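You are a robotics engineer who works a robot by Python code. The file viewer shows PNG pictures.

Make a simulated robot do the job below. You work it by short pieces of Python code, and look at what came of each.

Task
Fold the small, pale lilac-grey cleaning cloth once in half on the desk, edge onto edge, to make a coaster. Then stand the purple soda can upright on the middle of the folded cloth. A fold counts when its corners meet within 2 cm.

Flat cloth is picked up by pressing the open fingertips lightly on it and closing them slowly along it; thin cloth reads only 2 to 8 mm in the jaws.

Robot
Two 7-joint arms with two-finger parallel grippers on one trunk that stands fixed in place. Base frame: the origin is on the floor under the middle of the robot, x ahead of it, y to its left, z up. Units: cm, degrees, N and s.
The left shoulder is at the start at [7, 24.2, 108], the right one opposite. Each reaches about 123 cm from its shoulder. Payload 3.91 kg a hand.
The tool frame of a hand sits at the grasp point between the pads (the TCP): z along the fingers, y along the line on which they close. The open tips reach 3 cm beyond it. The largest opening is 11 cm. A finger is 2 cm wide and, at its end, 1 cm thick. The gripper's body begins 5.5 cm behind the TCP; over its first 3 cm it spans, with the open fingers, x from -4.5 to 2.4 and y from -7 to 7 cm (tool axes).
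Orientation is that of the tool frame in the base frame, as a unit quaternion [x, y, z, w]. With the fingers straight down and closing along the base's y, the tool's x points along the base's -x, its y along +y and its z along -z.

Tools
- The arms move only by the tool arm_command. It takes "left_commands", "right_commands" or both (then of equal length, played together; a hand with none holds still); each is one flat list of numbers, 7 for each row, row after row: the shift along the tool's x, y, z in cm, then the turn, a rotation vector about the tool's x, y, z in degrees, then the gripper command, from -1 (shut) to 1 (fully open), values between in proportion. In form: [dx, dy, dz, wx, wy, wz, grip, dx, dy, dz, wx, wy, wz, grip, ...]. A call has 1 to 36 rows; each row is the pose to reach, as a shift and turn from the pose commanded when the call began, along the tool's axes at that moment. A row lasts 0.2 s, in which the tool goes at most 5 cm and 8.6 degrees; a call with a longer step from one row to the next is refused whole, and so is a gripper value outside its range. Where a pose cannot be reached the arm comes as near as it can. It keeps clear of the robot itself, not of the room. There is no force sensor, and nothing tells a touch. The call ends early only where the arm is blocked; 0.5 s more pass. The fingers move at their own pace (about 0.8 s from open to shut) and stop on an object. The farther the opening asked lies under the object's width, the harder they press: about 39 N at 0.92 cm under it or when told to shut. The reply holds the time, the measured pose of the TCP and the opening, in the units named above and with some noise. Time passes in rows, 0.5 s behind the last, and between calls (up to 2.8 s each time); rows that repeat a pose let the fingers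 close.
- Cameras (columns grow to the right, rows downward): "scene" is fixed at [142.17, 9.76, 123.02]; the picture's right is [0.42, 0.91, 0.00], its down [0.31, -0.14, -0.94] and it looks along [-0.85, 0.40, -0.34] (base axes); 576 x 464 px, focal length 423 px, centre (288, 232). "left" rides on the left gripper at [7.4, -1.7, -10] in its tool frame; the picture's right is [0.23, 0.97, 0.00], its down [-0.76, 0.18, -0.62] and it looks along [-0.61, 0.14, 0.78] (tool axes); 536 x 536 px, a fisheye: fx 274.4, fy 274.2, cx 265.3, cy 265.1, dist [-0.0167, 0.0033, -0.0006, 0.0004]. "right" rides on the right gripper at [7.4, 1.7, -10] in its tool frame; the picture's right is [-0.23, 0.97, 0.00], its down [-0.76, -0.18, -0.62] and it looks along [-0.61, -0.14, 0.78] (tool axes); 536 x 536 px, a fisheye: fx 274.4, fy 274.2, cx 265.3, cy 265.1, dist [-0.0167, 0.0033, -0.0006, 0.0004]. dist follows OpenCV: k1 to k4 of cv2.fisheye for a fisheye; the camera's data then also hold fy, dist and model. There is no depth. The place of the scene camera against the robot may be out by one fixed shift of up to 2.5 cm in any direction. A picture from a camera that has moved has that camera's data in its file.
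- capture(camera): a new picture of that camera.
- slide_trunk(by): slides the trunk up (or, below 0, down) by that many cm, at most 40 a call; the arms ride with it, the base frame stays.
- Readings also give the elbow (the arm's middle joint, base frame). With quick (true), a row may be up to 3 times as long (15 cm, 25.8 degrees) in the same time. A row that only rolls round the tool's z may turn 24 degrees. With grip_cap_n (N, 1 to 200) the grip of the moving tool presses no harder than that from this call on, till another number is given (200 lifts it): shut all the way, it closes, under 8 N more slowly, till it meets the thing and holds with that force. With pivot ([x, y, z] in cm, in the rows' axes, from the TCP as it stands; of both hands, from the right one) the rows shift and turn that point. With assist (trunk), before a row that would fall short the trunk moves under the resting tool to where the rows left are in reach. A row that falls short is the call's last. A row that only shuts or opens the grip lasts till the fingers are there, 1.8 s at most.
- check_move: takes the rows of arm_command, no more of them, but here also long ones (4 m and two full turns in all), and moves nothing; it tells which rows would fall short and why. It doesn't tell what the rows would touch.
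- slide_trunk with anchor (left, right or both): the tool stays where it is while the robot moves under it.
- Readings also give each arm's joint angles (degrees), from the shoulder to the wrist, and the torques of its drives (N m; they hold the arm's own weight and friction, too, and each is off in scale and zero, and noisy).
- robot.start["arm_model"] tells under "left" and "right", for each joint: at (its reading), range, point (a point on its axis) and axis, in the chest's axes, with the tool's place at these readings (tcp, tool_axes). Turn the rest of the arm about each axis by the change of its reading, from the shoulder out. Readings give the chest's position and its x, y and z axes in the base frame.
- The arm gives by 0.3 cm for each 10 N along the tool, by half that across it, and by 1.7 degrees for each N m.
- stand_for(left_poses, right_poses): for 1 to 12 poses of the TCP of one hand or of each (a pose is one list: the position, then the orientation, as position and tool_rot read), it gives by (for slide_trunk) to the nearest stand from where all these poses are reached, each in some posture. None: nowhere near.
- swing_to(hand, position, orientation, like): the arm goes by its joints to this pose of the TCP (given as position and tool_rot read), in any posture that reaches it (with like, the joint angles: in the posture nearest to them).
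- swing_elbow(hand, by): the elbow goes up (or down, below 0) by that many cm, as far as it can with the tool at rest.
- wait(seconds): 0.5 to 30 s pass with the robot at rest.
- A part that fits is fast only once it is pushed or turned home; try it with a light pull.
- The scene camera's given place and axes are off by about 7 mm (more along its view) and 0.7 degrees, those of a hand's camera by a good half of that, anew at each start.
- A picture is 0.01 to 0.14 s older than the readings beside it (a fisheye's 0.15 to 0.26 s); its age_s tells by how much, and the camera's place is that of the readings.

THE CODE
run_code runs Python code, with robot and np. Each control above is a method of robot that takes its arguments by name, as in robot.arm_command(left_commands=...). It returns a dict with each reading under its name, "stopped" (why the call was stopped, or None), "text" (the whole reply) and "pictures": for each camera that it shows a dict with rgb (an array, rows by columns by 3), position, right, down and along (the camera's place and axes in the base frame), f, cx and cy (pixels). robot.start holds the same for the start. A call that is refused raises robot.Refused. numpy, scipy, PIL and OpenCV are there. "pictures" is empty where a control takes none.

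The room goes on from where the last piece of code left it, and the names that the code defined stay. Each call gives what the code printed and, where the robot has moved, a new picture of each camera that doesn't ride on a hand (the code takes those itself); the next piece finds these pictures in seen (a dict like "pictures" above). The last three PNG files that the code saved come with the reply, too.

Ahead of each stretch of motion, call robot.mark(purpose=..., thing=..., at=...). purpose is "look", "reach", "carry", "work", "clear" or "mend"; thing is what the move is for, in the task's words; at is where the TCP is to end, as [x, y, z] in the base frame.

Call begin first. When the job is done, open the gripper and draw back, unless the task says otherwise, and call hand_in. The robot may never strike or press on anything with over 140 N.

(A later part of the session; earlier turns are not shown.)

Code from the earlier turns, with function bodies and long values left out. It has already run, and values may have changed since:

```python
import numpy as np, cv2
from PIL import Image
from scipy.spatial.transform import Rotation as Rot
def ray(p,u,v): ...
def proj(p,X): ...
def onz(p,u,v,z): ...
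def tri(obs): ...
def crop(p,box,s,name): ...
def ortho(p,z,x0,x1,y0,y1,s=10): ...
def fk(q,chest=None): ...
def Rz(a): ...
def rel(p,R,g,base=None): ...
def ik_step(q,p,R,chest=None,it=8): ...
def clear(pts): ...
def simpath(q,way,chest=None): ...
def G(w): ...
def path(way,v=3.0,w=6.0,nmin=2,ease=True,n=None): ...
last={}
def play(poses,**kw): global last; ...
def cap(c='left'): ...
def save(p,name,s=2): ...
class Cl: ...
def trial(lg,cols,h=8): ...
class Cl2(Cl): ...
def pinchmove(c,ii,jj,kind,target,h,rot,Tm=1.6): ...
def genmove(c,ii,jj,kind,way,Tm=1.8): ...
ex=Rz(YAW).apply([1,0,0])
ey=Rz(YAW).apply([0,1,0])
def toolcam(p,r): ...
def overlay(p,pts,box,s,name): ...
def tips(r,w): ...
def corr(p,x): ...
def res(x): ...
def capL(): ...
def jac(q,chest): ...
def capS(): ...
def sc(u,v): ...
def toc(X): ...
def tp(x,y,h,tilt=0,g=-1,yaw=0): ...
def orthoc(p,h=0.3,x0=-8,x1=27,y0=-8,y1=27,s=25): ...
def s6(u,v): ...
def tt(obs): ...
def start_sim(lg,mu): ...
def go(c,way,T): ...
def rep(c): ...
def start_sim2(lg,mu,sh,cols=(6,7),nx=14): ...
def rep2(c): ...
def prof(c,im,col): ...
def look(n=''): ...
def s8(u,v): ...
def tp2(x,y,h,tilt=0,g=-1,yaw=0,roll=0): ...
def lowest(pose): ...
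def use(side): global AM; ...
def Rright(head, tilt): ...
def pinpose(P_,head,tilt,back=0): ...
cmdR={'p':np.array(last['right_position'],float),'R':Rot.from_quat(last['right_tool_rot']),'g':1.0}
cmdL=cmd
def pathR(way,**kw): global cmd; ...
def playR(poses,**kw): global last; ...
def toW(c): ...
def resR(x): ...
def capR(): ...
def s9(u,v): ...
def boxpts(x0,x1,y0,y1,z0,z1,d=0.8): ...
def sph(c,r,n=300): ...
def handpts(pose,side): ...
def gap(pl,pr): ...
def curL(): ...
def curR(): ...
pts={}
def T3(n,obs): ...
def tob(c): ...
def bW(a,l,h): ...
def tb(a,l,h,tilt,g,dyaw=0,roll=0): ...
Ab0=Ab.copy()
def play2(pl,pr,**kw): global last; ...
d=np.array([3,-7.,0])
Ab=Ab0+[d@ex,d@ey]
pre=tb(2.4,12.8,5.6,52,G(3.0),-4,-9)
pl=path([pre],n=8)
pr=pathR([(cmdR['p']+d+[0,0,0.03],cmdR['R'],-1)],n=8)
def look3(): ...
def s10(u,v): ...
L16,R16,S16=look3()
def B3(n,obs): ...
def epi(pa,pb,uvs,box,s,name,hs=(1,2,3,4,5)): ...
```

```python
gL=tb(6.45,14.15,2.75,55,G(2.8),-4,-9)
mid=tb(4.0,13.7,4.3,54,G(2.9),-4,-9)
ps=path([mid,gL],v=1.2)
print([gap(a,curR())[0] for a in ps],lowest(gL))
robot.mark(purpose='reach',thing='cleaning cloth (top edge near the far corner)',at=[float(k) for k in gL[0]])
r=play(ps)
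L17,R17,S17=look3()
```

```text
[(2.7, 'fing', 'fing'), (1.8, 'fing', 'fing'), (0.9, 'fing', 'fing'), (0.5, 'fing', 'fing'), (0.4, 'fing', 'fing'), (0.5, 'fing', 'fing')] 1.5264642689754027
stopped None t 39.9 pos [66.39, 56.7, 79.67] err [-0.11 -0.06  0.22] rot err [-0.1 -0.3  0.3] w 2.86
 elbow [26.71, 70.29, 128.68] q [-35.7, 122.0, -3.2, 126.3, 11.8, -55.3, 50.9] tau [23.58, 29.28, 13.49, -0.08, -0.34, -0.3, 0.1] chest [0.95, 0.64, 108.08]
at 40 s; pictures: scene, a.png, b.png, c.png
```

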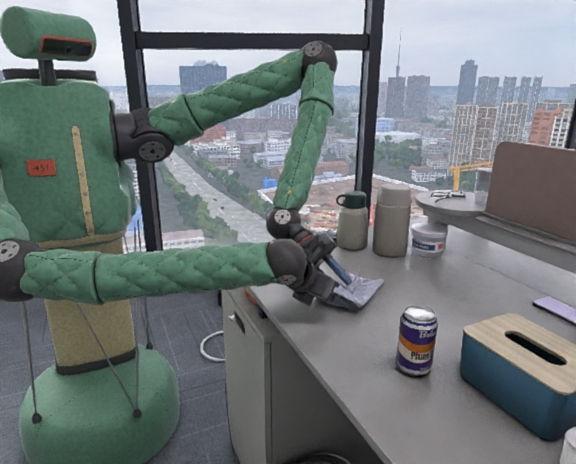

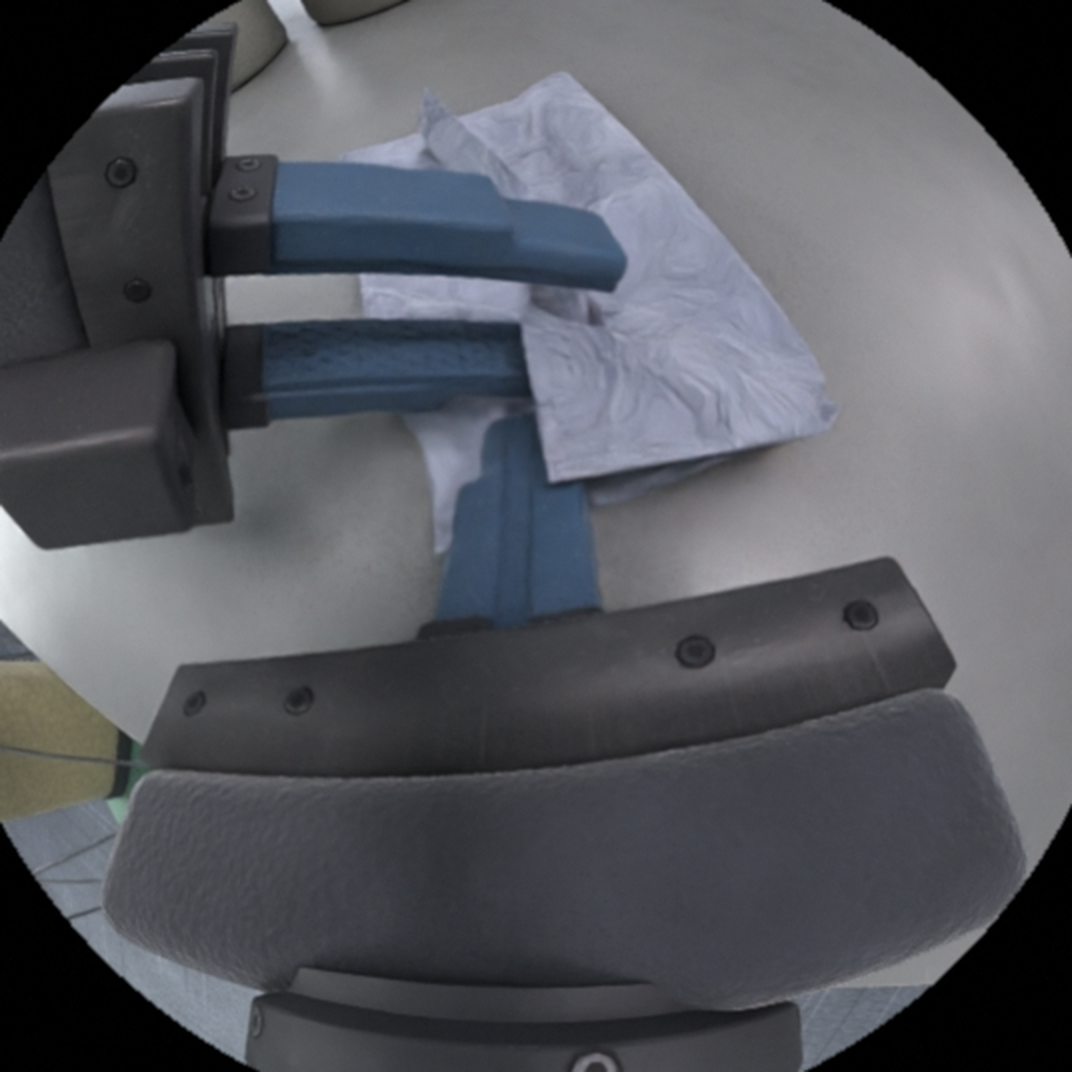

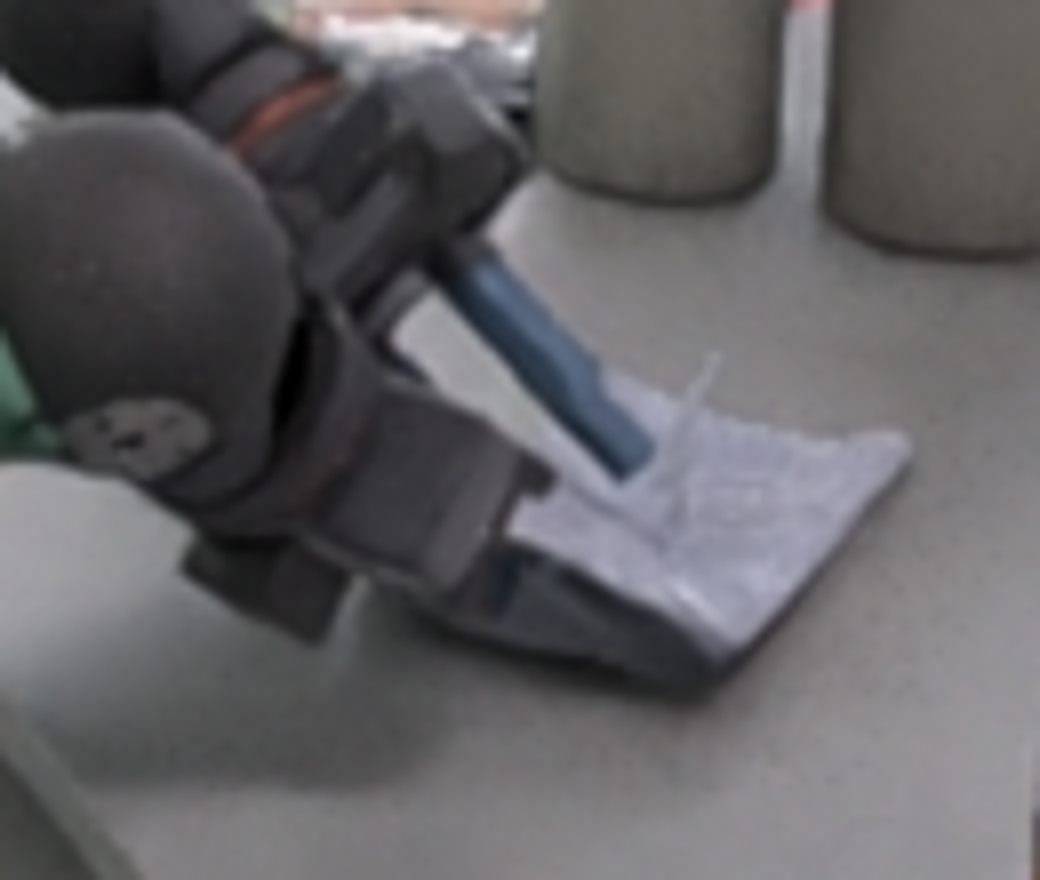

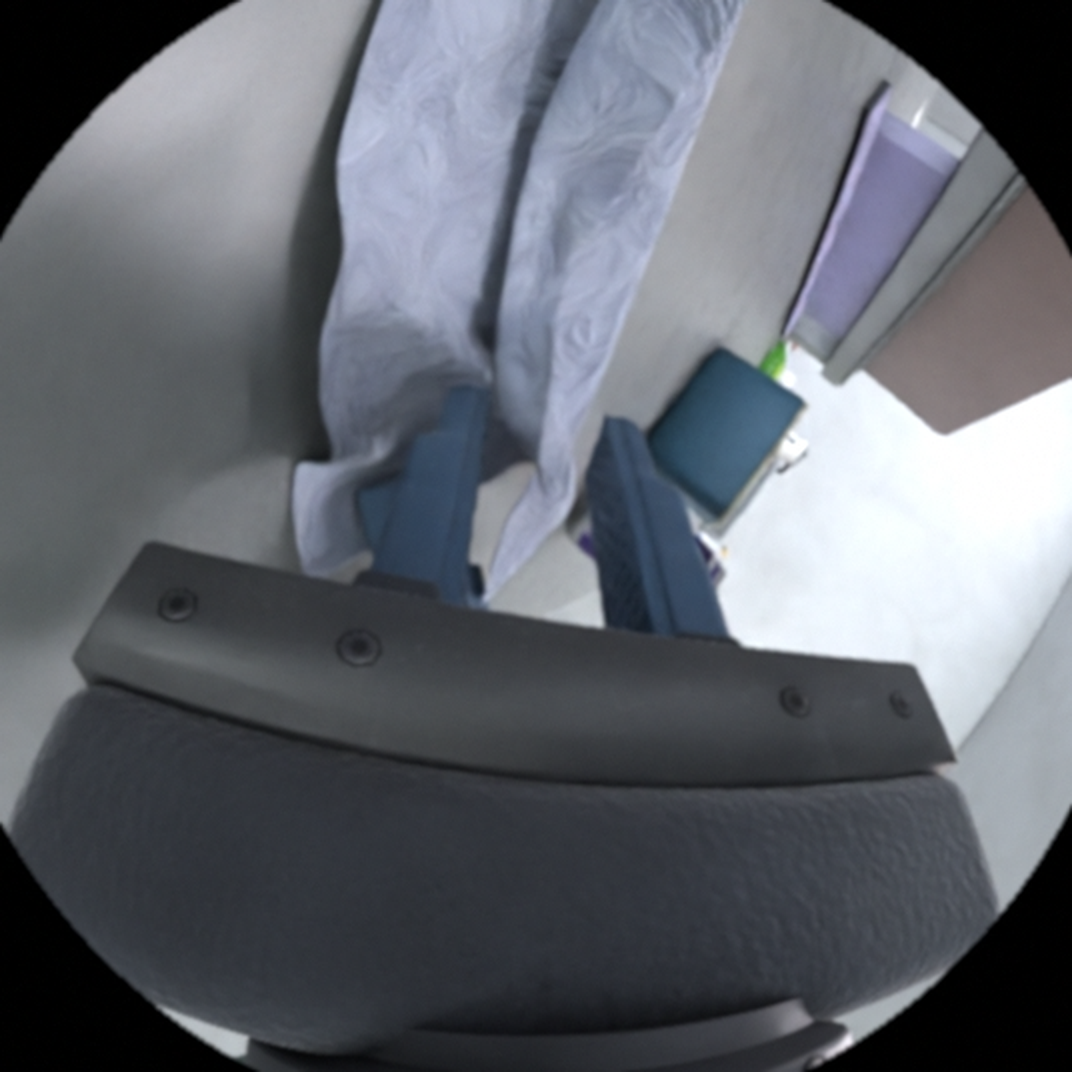

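```python
r=play([(gL[0],gL[1],G(w)) for w in (1.8,0.8,0.0)])
way=[pinpose(bW(3.8,17.2,0.3),114,48),pinpose(bW(6.0,17.3,0.6),117,50),pinpose(bW(7.7,16.9,0.45),120,52),pinpose(bW(7.8,16.7,-0.35),120,52)]
ps=pathR(way,v=0.9,w=4)
print([gap(curL(),a)[0][0] for a in ps]);ck=robot.check_move(right_commands=[float(x) for p in ps for x in rel(*p,base=cmdR)])['text'];print(ck)
if 'every row is in reach' in ck and last['left_grip_width']>0.01:
    robot.mark(purpose='mend',thing='cleaning cloth (hold its lower half inside the fold)',at=[float(k) for k in ps[-1][0]])
    r=playR(ps)
L18,R18,S18=look3()
```

```text
stopped None t 45.7 pos [66.38, 56.73, 79.67] err [-0.12 -0.03  0.22] rot err [-0.2 -0.1  0.3] w 0.19
 elbow [26.5, 70.25, 128.99] q [-35.6, 122.0, -3.3, 126.2, 12.0, -55.0, 50.8] tau [24.58, 29.3, 12.2, -0.03, -0.41, -0.48, 0.18] chest [0.95, 0.62, 108.08]
[1.0, 1.1, 0.9, 0.8, 0.6, 0.7, 0.9, 1.2]
every row is in reach
stopped None t 47.7 pos [72.14, 55.2, 77.77] err [-0.07  0.07  0.52] rot err [ 0.3  0.  -0. ] w 0.0
 elbow [52.93, -1.51, 90.42] q [68.1, -21.2, -73.5, 44.8, 105.1, -65.6, 112.3] tau [48.78, -11.12, 12.8, 8.31, 0.17, -0.4, -0.05] chest [0.96, 0.65, 108.09] left [66.37, 56.7, 79.72] 0.19
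at 48 s; pictures: scene, a.png, b.png, c.png
```

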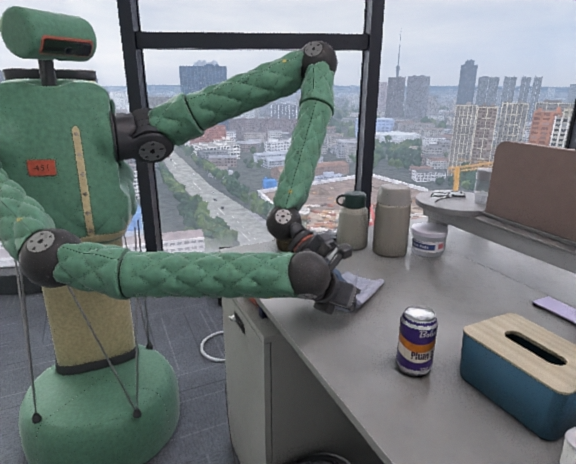

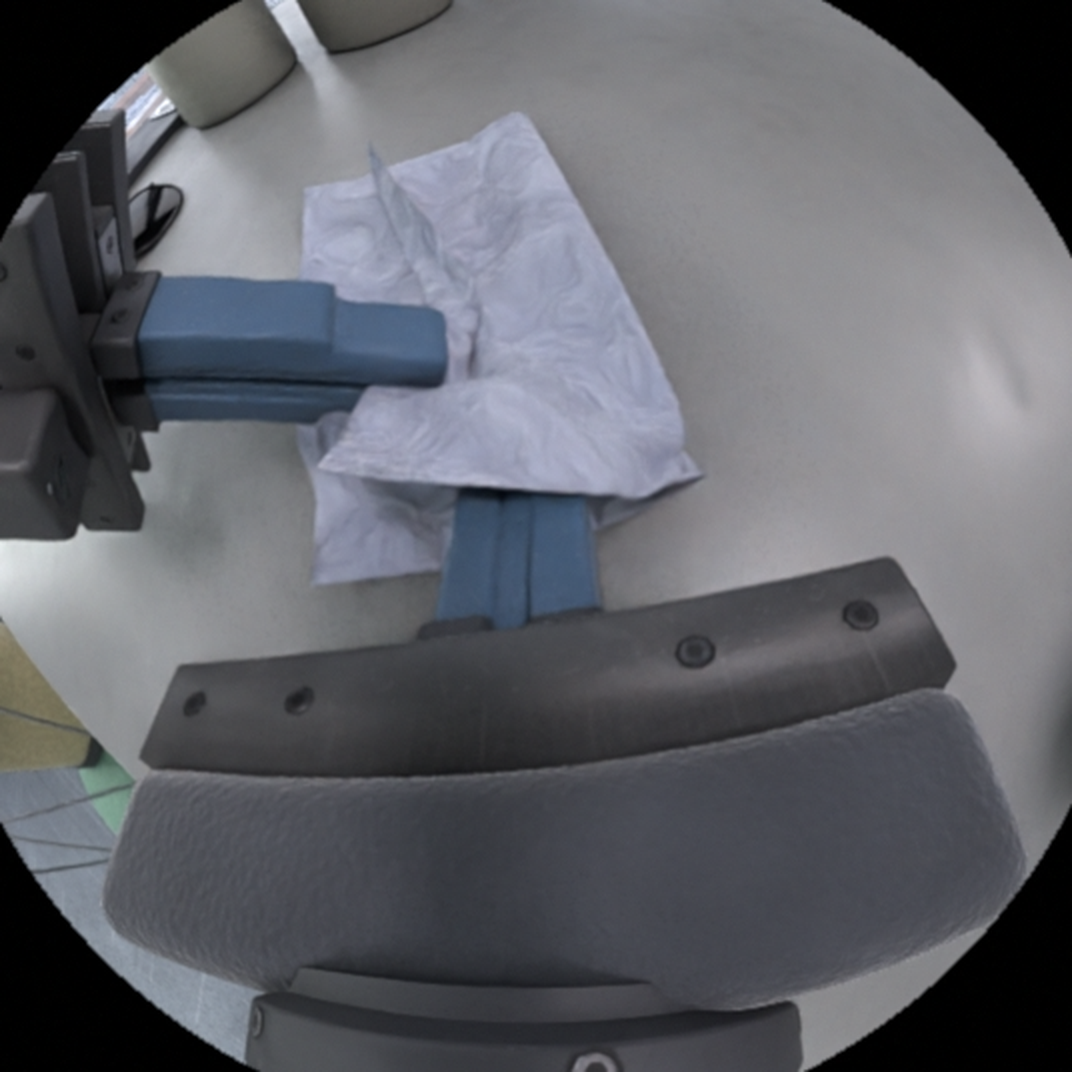

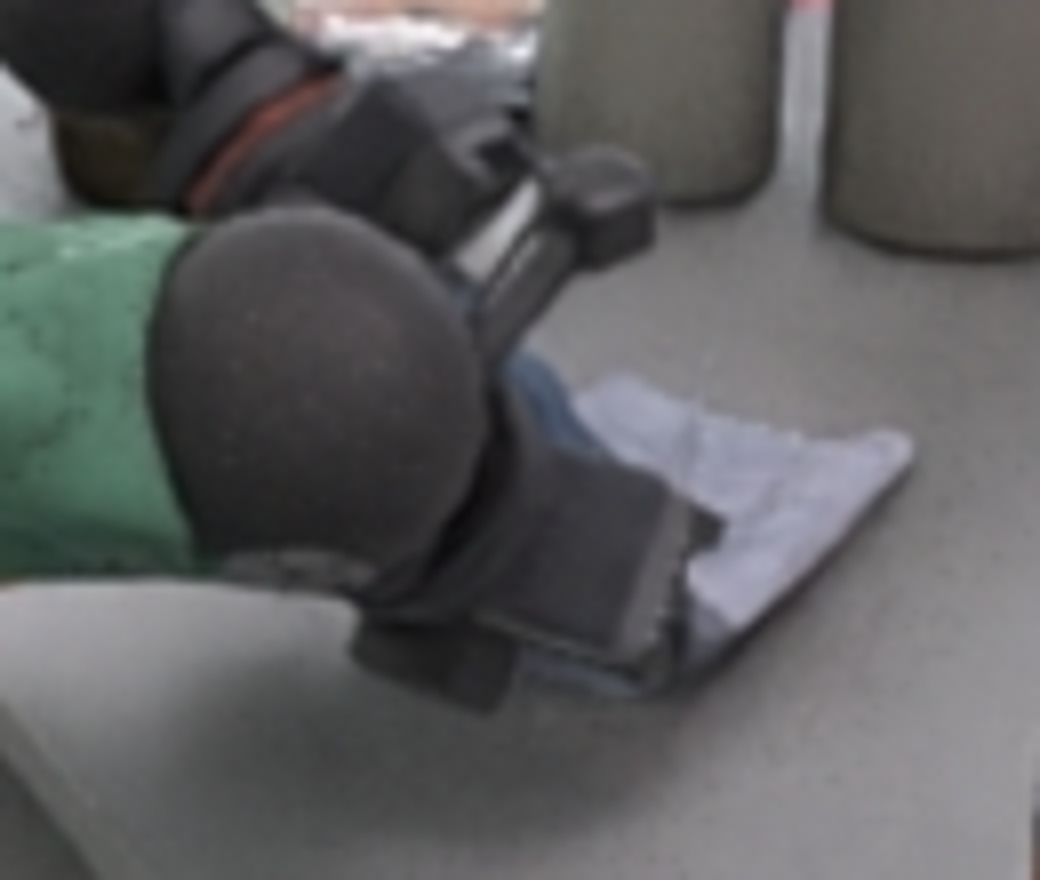

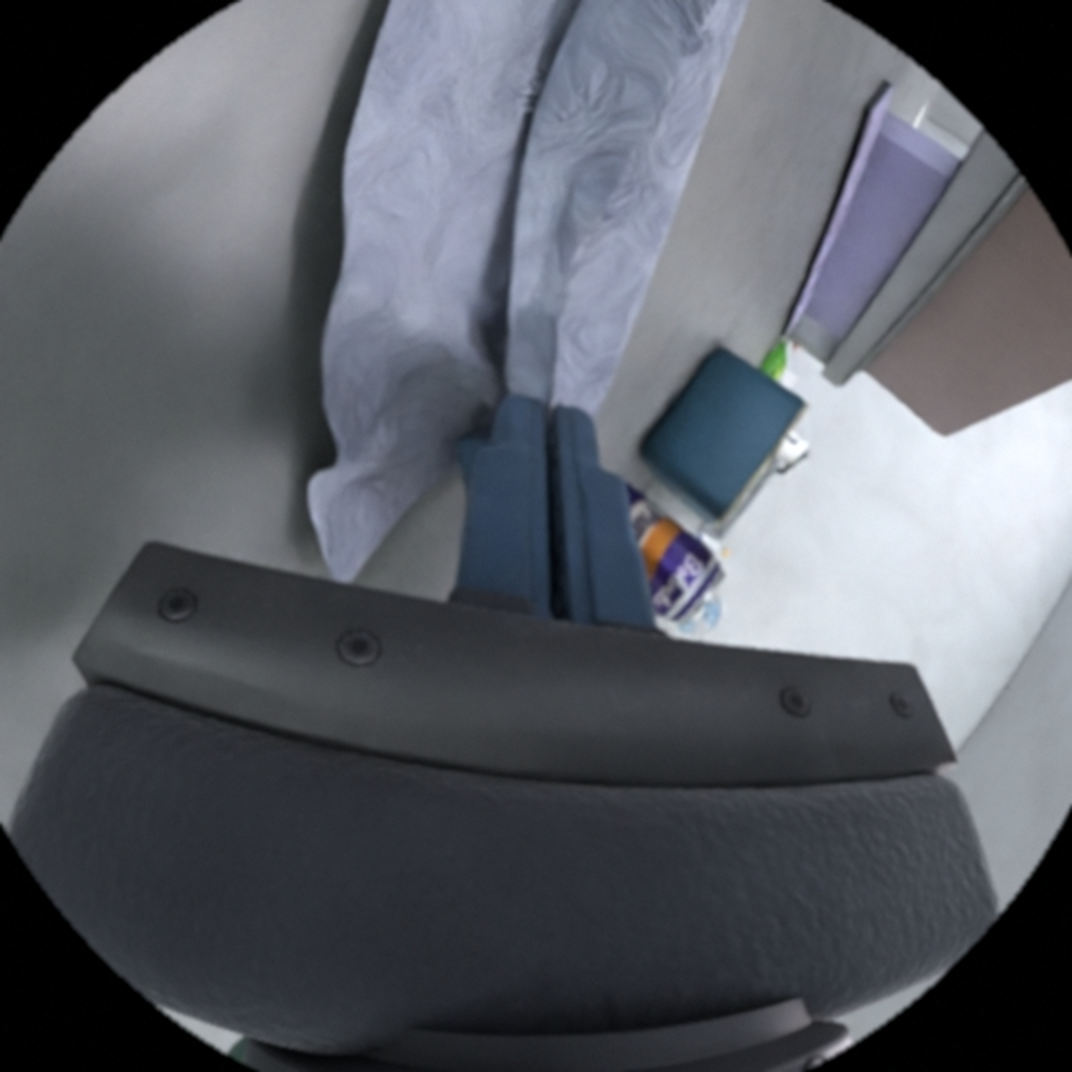

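```python
pull=tb(2.7,13.0,2.5,53,-1,-10,-6)
simpath(last['left_joint angles'],[(pull[0].round(1).tolist(),pull[1])]);print(lowest(pull))
robot.mark(purpose='work',thing='cleaning cloth',at=[float(k) for k in pull[0]])
r=play(path([pull],v=0.8))
L19,R19,S19=look3()
```

```text
[62.8, 55.6, 79.3] [-33. 122.  -9. 129.   8. -51.  48.] elbow [ 25.  70. 130.] {'big': 27.6, 'green': 23.0, 'straw': 9.9, 'cup': 12.3}
1.7767130286664923
stopped None t 49.4 pos [62.67, 55.54, 79.54] err [-0.14 -0.06  0.24] rot err [-0.3  0.1  0. ] w 0.19
 elbow [24.28, 70.31, 130.78] q [-30.7, 122.3, -9.9, 130.3, 8.2, -51.9, 47.7] tau [21.45, 29.89, 12.47, 0.33, -0.33, -0.38, 0.06] chest [0.92, 0.64, 108.1]
at 49 s; pictures: scene, a.png, b.png, c.png
```

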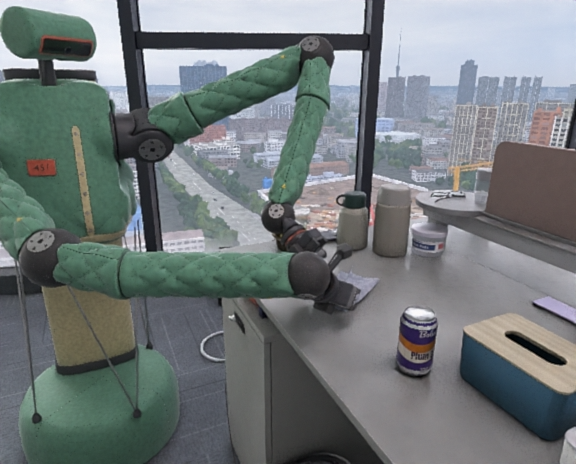

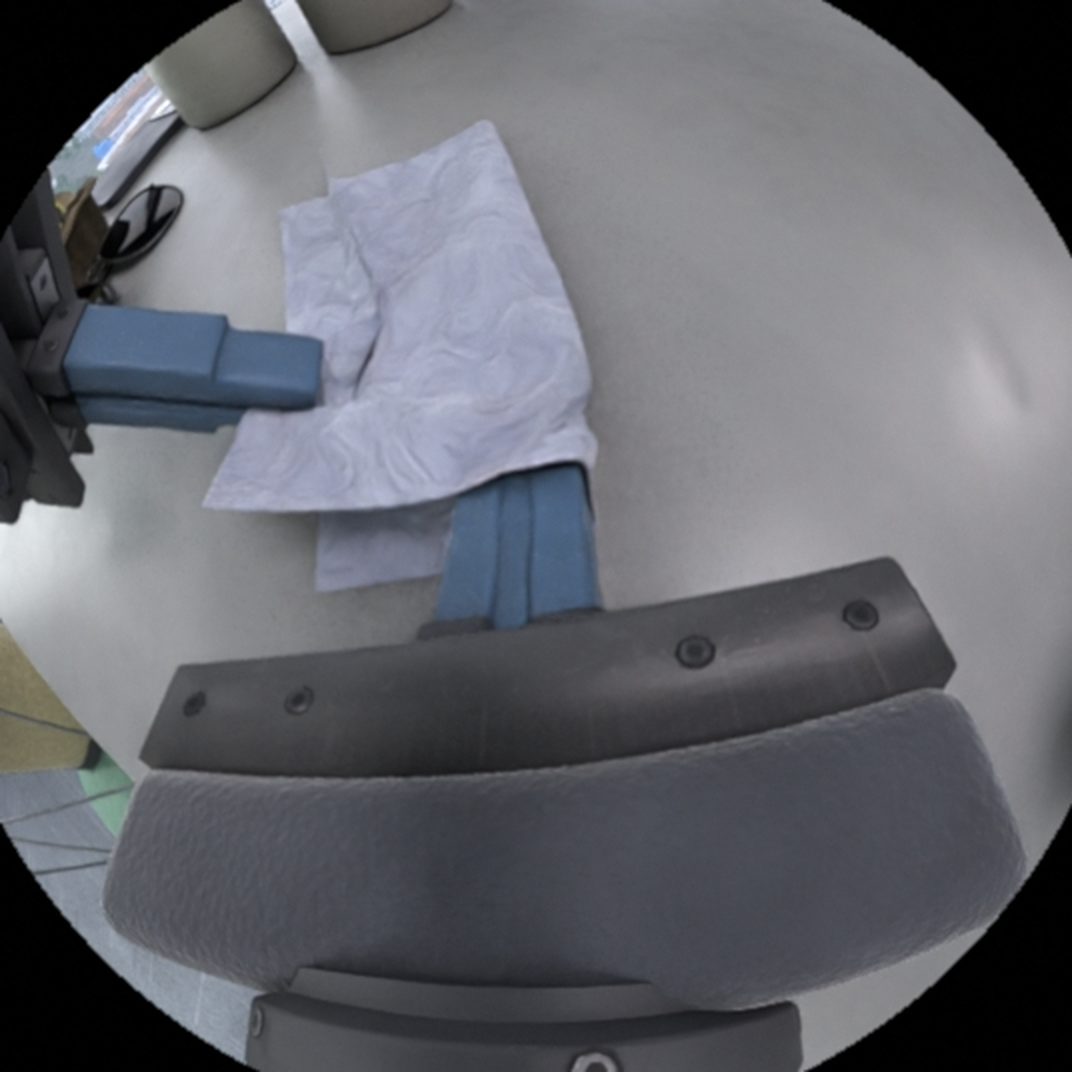

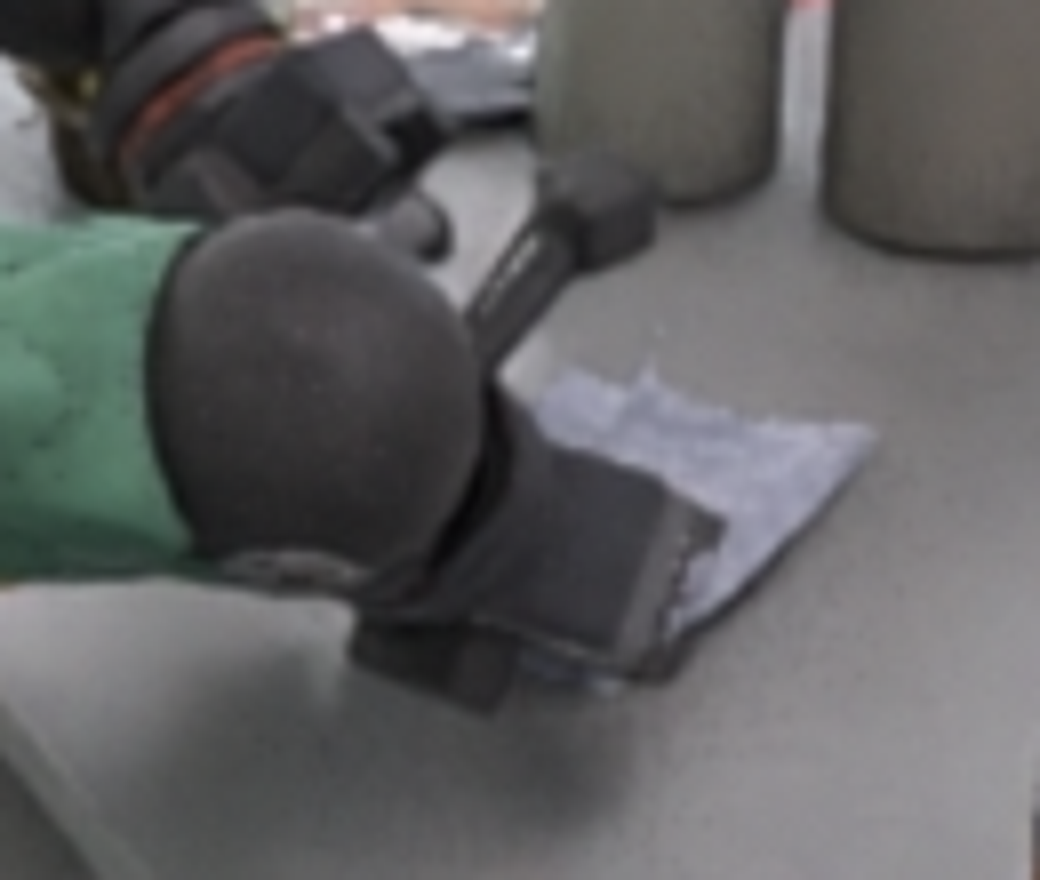

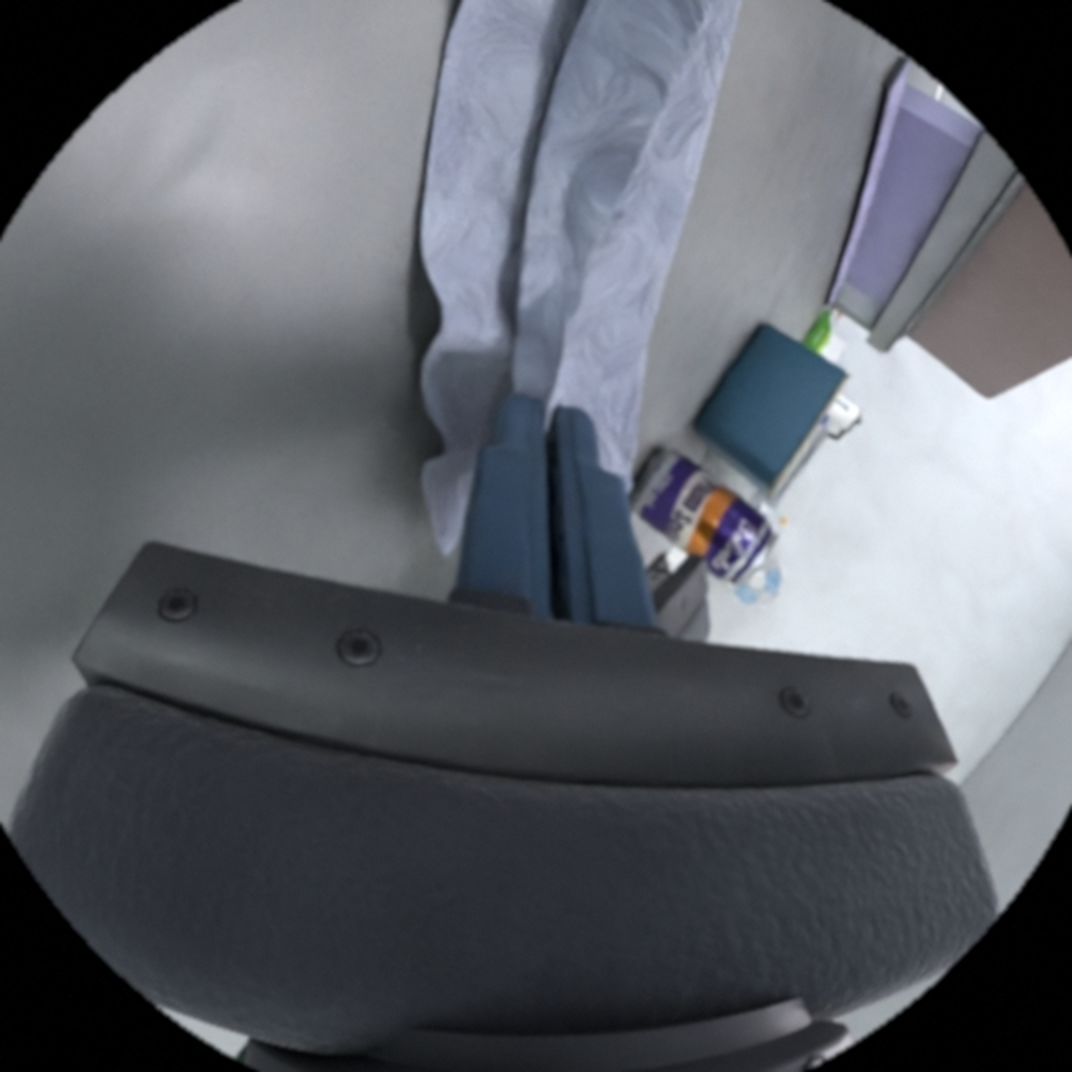

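```python
B3('A',[(R19,139,105),(S19,*s10(568,368))])
B3('B',[(R19,164,82),(S19,*s10(655,330))])
B3('hAB',[(R19,244,60),(S19,*s10(880,430))])
B3('D',[(R19,158,296),(L19,223,278)])
print('C',[tob(toc(onz(R19,101,252.5,75+h))) for h in (3,4,5,6)])
print('flap base',[tob(toc(onz(R19,165,98,75+h))) for h in (0.5,1)])
print('AD',[tob(toc(onz(L19,*k,75.5))) for k in ((231,2),(216,60),(211,115))])
print('hem',[tob(toc(onz(L19,*k,75.7))) for k in ((292,2),(272,70),(261,130))])
crop(R19,(90,45,320,310),4,'a.png');crop(S19,(325,255,395,320),14,'b.png')
```

```text
A [-0.48 -0.59  0.24] [0.07 0.07]
B [4.3  4.93 4.75] [0.16 0.16]
hAB [10.2  -1.04  0.14] [0.03 0.03]
D [ 0.93 18.41  1.5 ] [0.15 0.15]
C [array([-2.02, 15.25,  3.  ]), array([-1.12, 15.84,  4.  ]), array([-0.22, 16.44,  5.  ]), array([ 0.68, 17.03,  6.  ])]
flap base [array([2.39, 0.82, 0.5 ]), array([2.61, 1.57, 1.  ])]
AD [array([-0.22,  2.97,  0.5 ]), array([-0.4 ,  5.28,  0.5 ]), array([-0.25,  7.57,  0.5 ])]
hem [array([2.82, 2.31, 0.7 ]), array([2.68, 5.68, 0.7 ]), array([2.91, 8.81, 0.7 ])]
at 49 s; pictures: a.png, b.png
```

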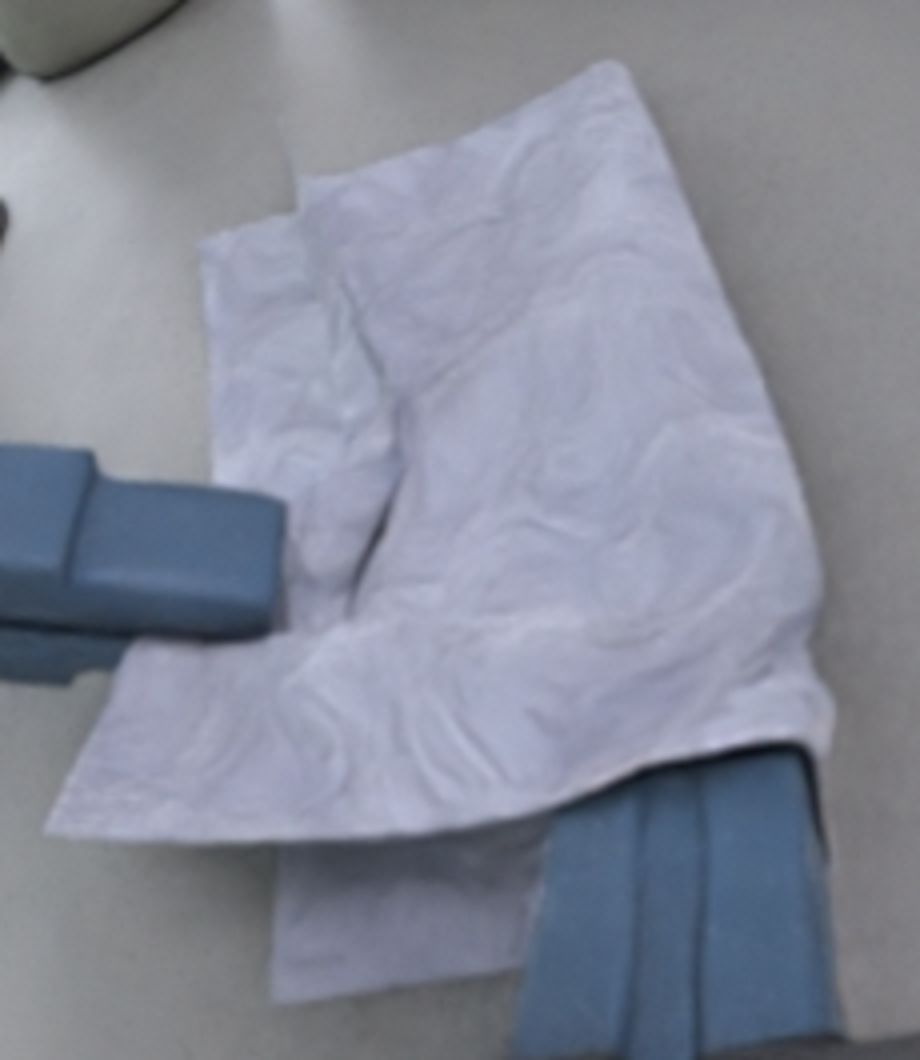

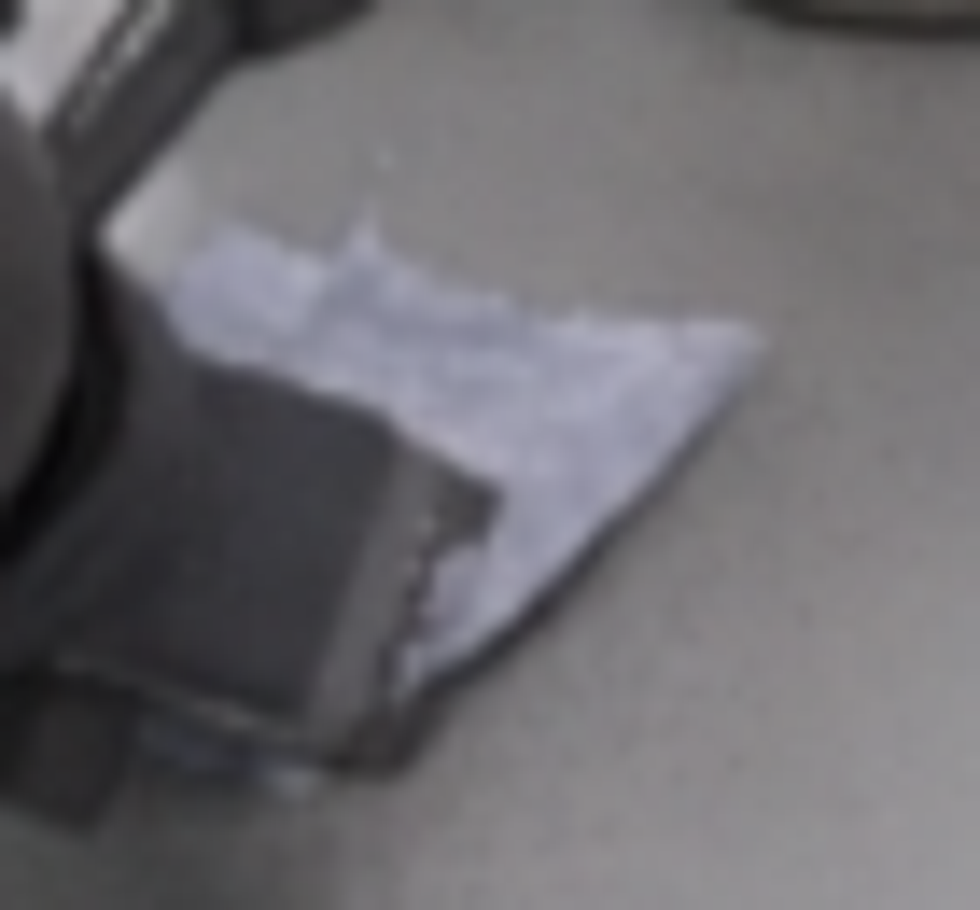

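```python
dn=tb(2.7,13.0,0.62,46,-1,-8,0)
print(lowest(dn));simpath(last['left_joint angles'],[(dn[0].round(1).tolist(),dn[1])])
p_,R_,_=dn;print('lower finger edge',tob(toc(p_+R_.apply([0,-1.05,3]))))
r=play(path([dn],v=0.6,w=3))
way=[pinpose(bW(7.7,17.0,0.05),120,52),pinpose(bW(7.3,19.6,0.5),119,52),pinpose(bW(7.3,21.5,2.2),117,50),pinpose(bW(7.6,21.0,4.5),114,48)]
ps=pathR(way,v=1.2,w=4)
ck=robot.check_move(right_commands=[float(x) for p in ps for x in rel(*p,base=cmdR)])['text'];print(ck)
if 'every row is in reach' in ck:
    robot.mark(purpose='clear',thing='cleaning cloth',at=[float(k) for k in ps[-1][0]])
    r=playR(ps)
L20,R20,S20=look3()
```

```text
1.4892175465309236
[63.1, 55.5, 77.7] [-37. 129.  -7. 127.  19. -48.  45.] elbow [ 30.  66. 133.] {'big': 29.4, 'green': 25.8, 'straw': 13.8, 'cup': 15.0}
lower finger edge [ 1.98 12.89 -0.14]
stopped None t 50.7 pos [62.92, 55.38, 78.08] err [-0.22 -0.09  0.38] rot err [ 0.2 -0.2 -0. ] w 0.19
 elbow [29.71, 66.16, 133.81] q [-35.1, 129.9, -8.1, 128.6, 19.1, -49.2, 45.3] tau [23.79, 25.44, 8.57, -0.29, -0.14, -0.13, 0.33] chest [0.99, 0.55, 107.96]
every row is in reach
stopped None t 53.1 pos [74.2, 51.72, 82.48] err [-0.22  0.04  0.27] rot err [ 0.  -0.  -0.1] w 0.0
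 elbow [55.78, -5.77, 93.45] q [72.3, -15.8, -75.1, 53.6, 102.1, -63.8, 124.3] tau [56.69, -9.38, 17.67, 8.84, 0.99, 0.33, 0.06] chest [1.04, 0.59, 107.93] left [62.96, 55.38, 78.09] 0.19
at 53 s; pictures: scene, a.png, b.png, c.png
```

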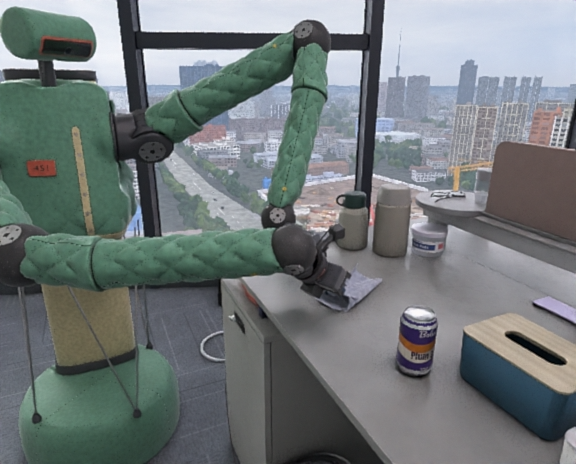

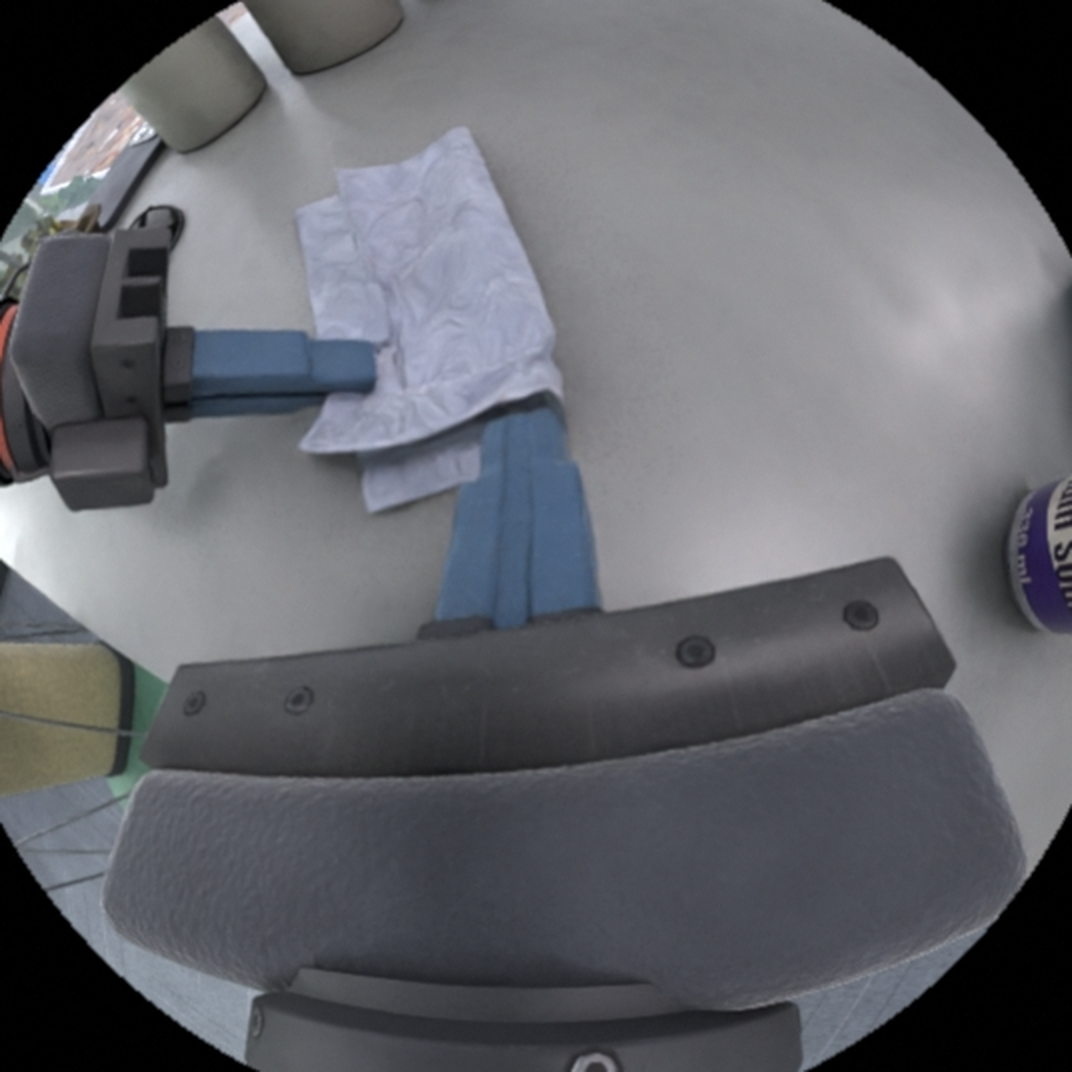

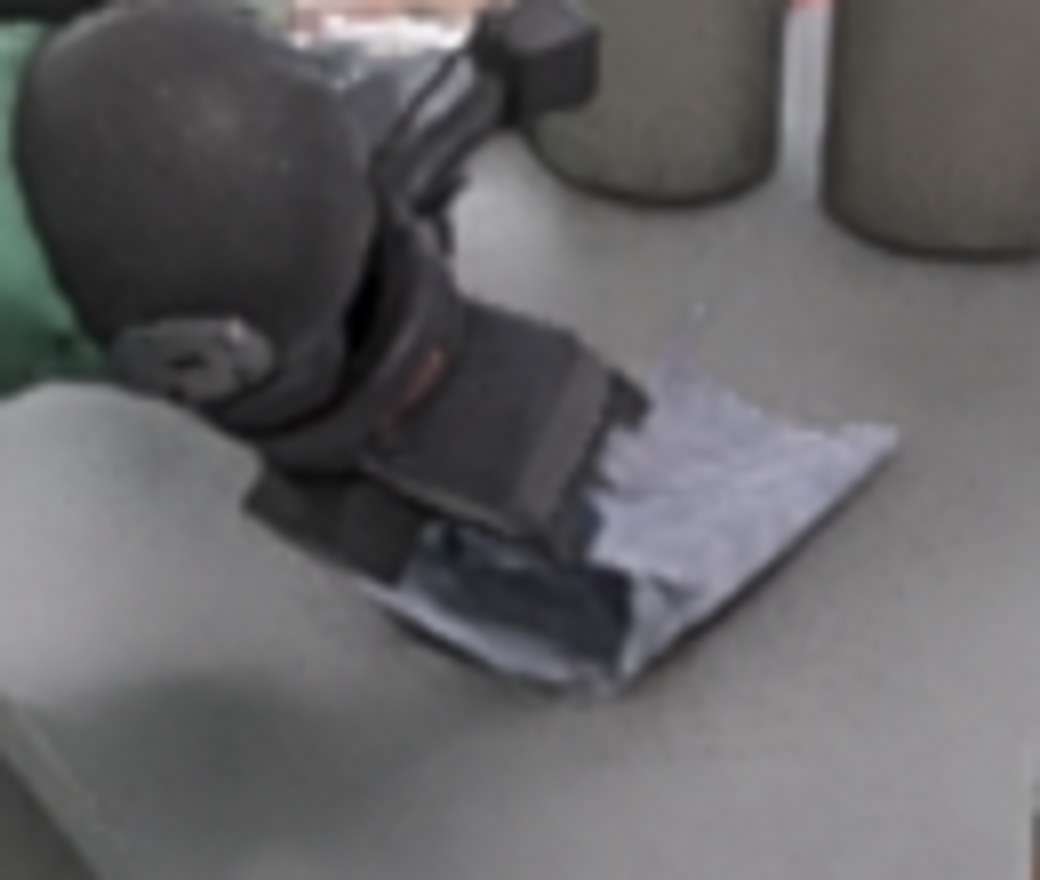

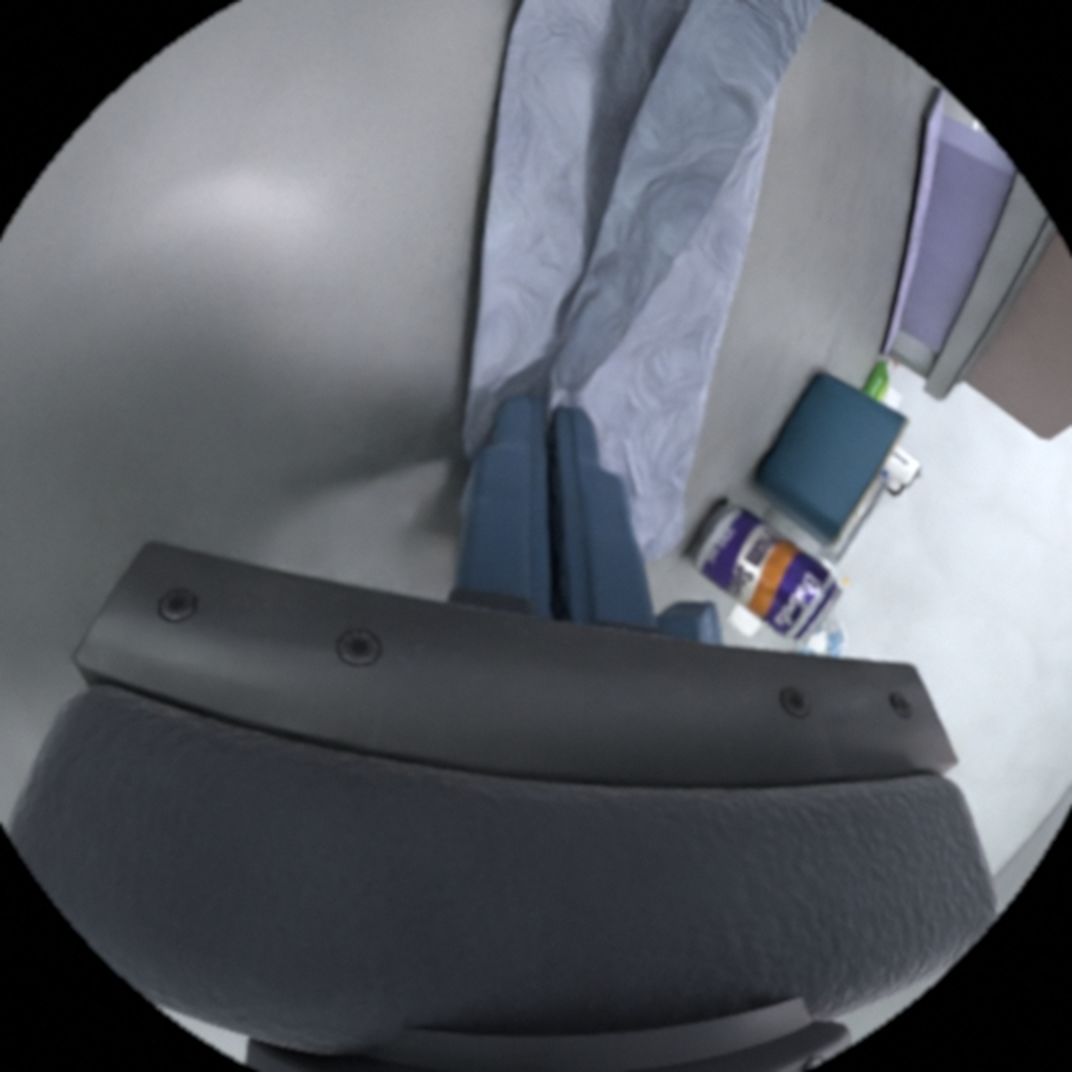

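```python
B3('hAB',[(R20,231,63.5),(S20,*s10(900,432))])
B3('B',[(R20,168,84),(S20,*s10(698,310))])
B3('tunnel top',[(R20,273,195),(S20,*s10(630,575))])
B3('tunnel base',[(R20,284,222),(S20,*s10(622,688))])
print('A',tob(toc(onz(R20,147,105,75.4))),'D',[tob(toc(onz(R20,184,257,75+h))) for h in (0.5,1,1.5)])
print('C',[tob(toc(onz(R20,150,224,75+h))) for h in (2,3,4,5)])
epi(R20,S20,((168,84),(273,195),(245,203),(200,222),(150,224)),(310,250,400,320),12,'a.png')
crop(R20,(135,50,300,270),5,'b.png')
```

```text
hAB [11.09 -0.24  0.67] [0.03 0.03]
B [5.14 3.95 5.1 ] [0.38 0.38]
tunnel top [ 8.72 18.15  3.68] [0.11 0.11]
tunnel base [ 8.84 19.03  0.59] [0.01 0.01]
A [ 0.81 -0.67  0.4 ] D [array([ 0.68, 18.26,  0.5 ]), array([ 0.88, 18.45,  1.  ]), array([ 1.07, 18.63,  1.5 ])]
C [array([-0.74, 15.01,  2.  ]), array([-0.24, 15.6 ,  3.  ]), array([ 0.27, 16.18,  4.  ]), array([ 0.79, 16.77,  5.  ])]
(168, 84) [[3.97, -1.5, 1.0], [4.2, -0.07, 2.0], [4.43, 1.38, 3.0], [4.66, 2.81, 4.0], [4.89, 4.25, 5.0]]
(273, 195) [[8.91, 16.88, 1.0], [8.87, 17.33, 2.0], [8.84, 17.79, 3.0], [8.81, 18.24, 4.0], [8.77, 18.7, 5.0]]
(245, 203) [[6.76, 16.55, 1.0], [6.84, 17.02, 2.0], [6.92, 17.49, 3.0], [7.0, 17.97, 4.0], [7.08, 18.43, 5.0]]
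(200, 222) [[2.99, 16.39, 1.0], [3.28, 16.87, 2.0], [3.56, 17.35, 3.0], [3.84, 17.83, 4.0], [4.12, 18.32, 5.0]]
(150, 224) [[-1.26, 14.43, 1.0], [-0.74, 15.01, 2.0], [-0.24, 15.6, 3.0], [0.27, 16.18, 4.0], [0.79, 16.77, 5.0]]
at 53 s; pictures: a.png, b.png
```

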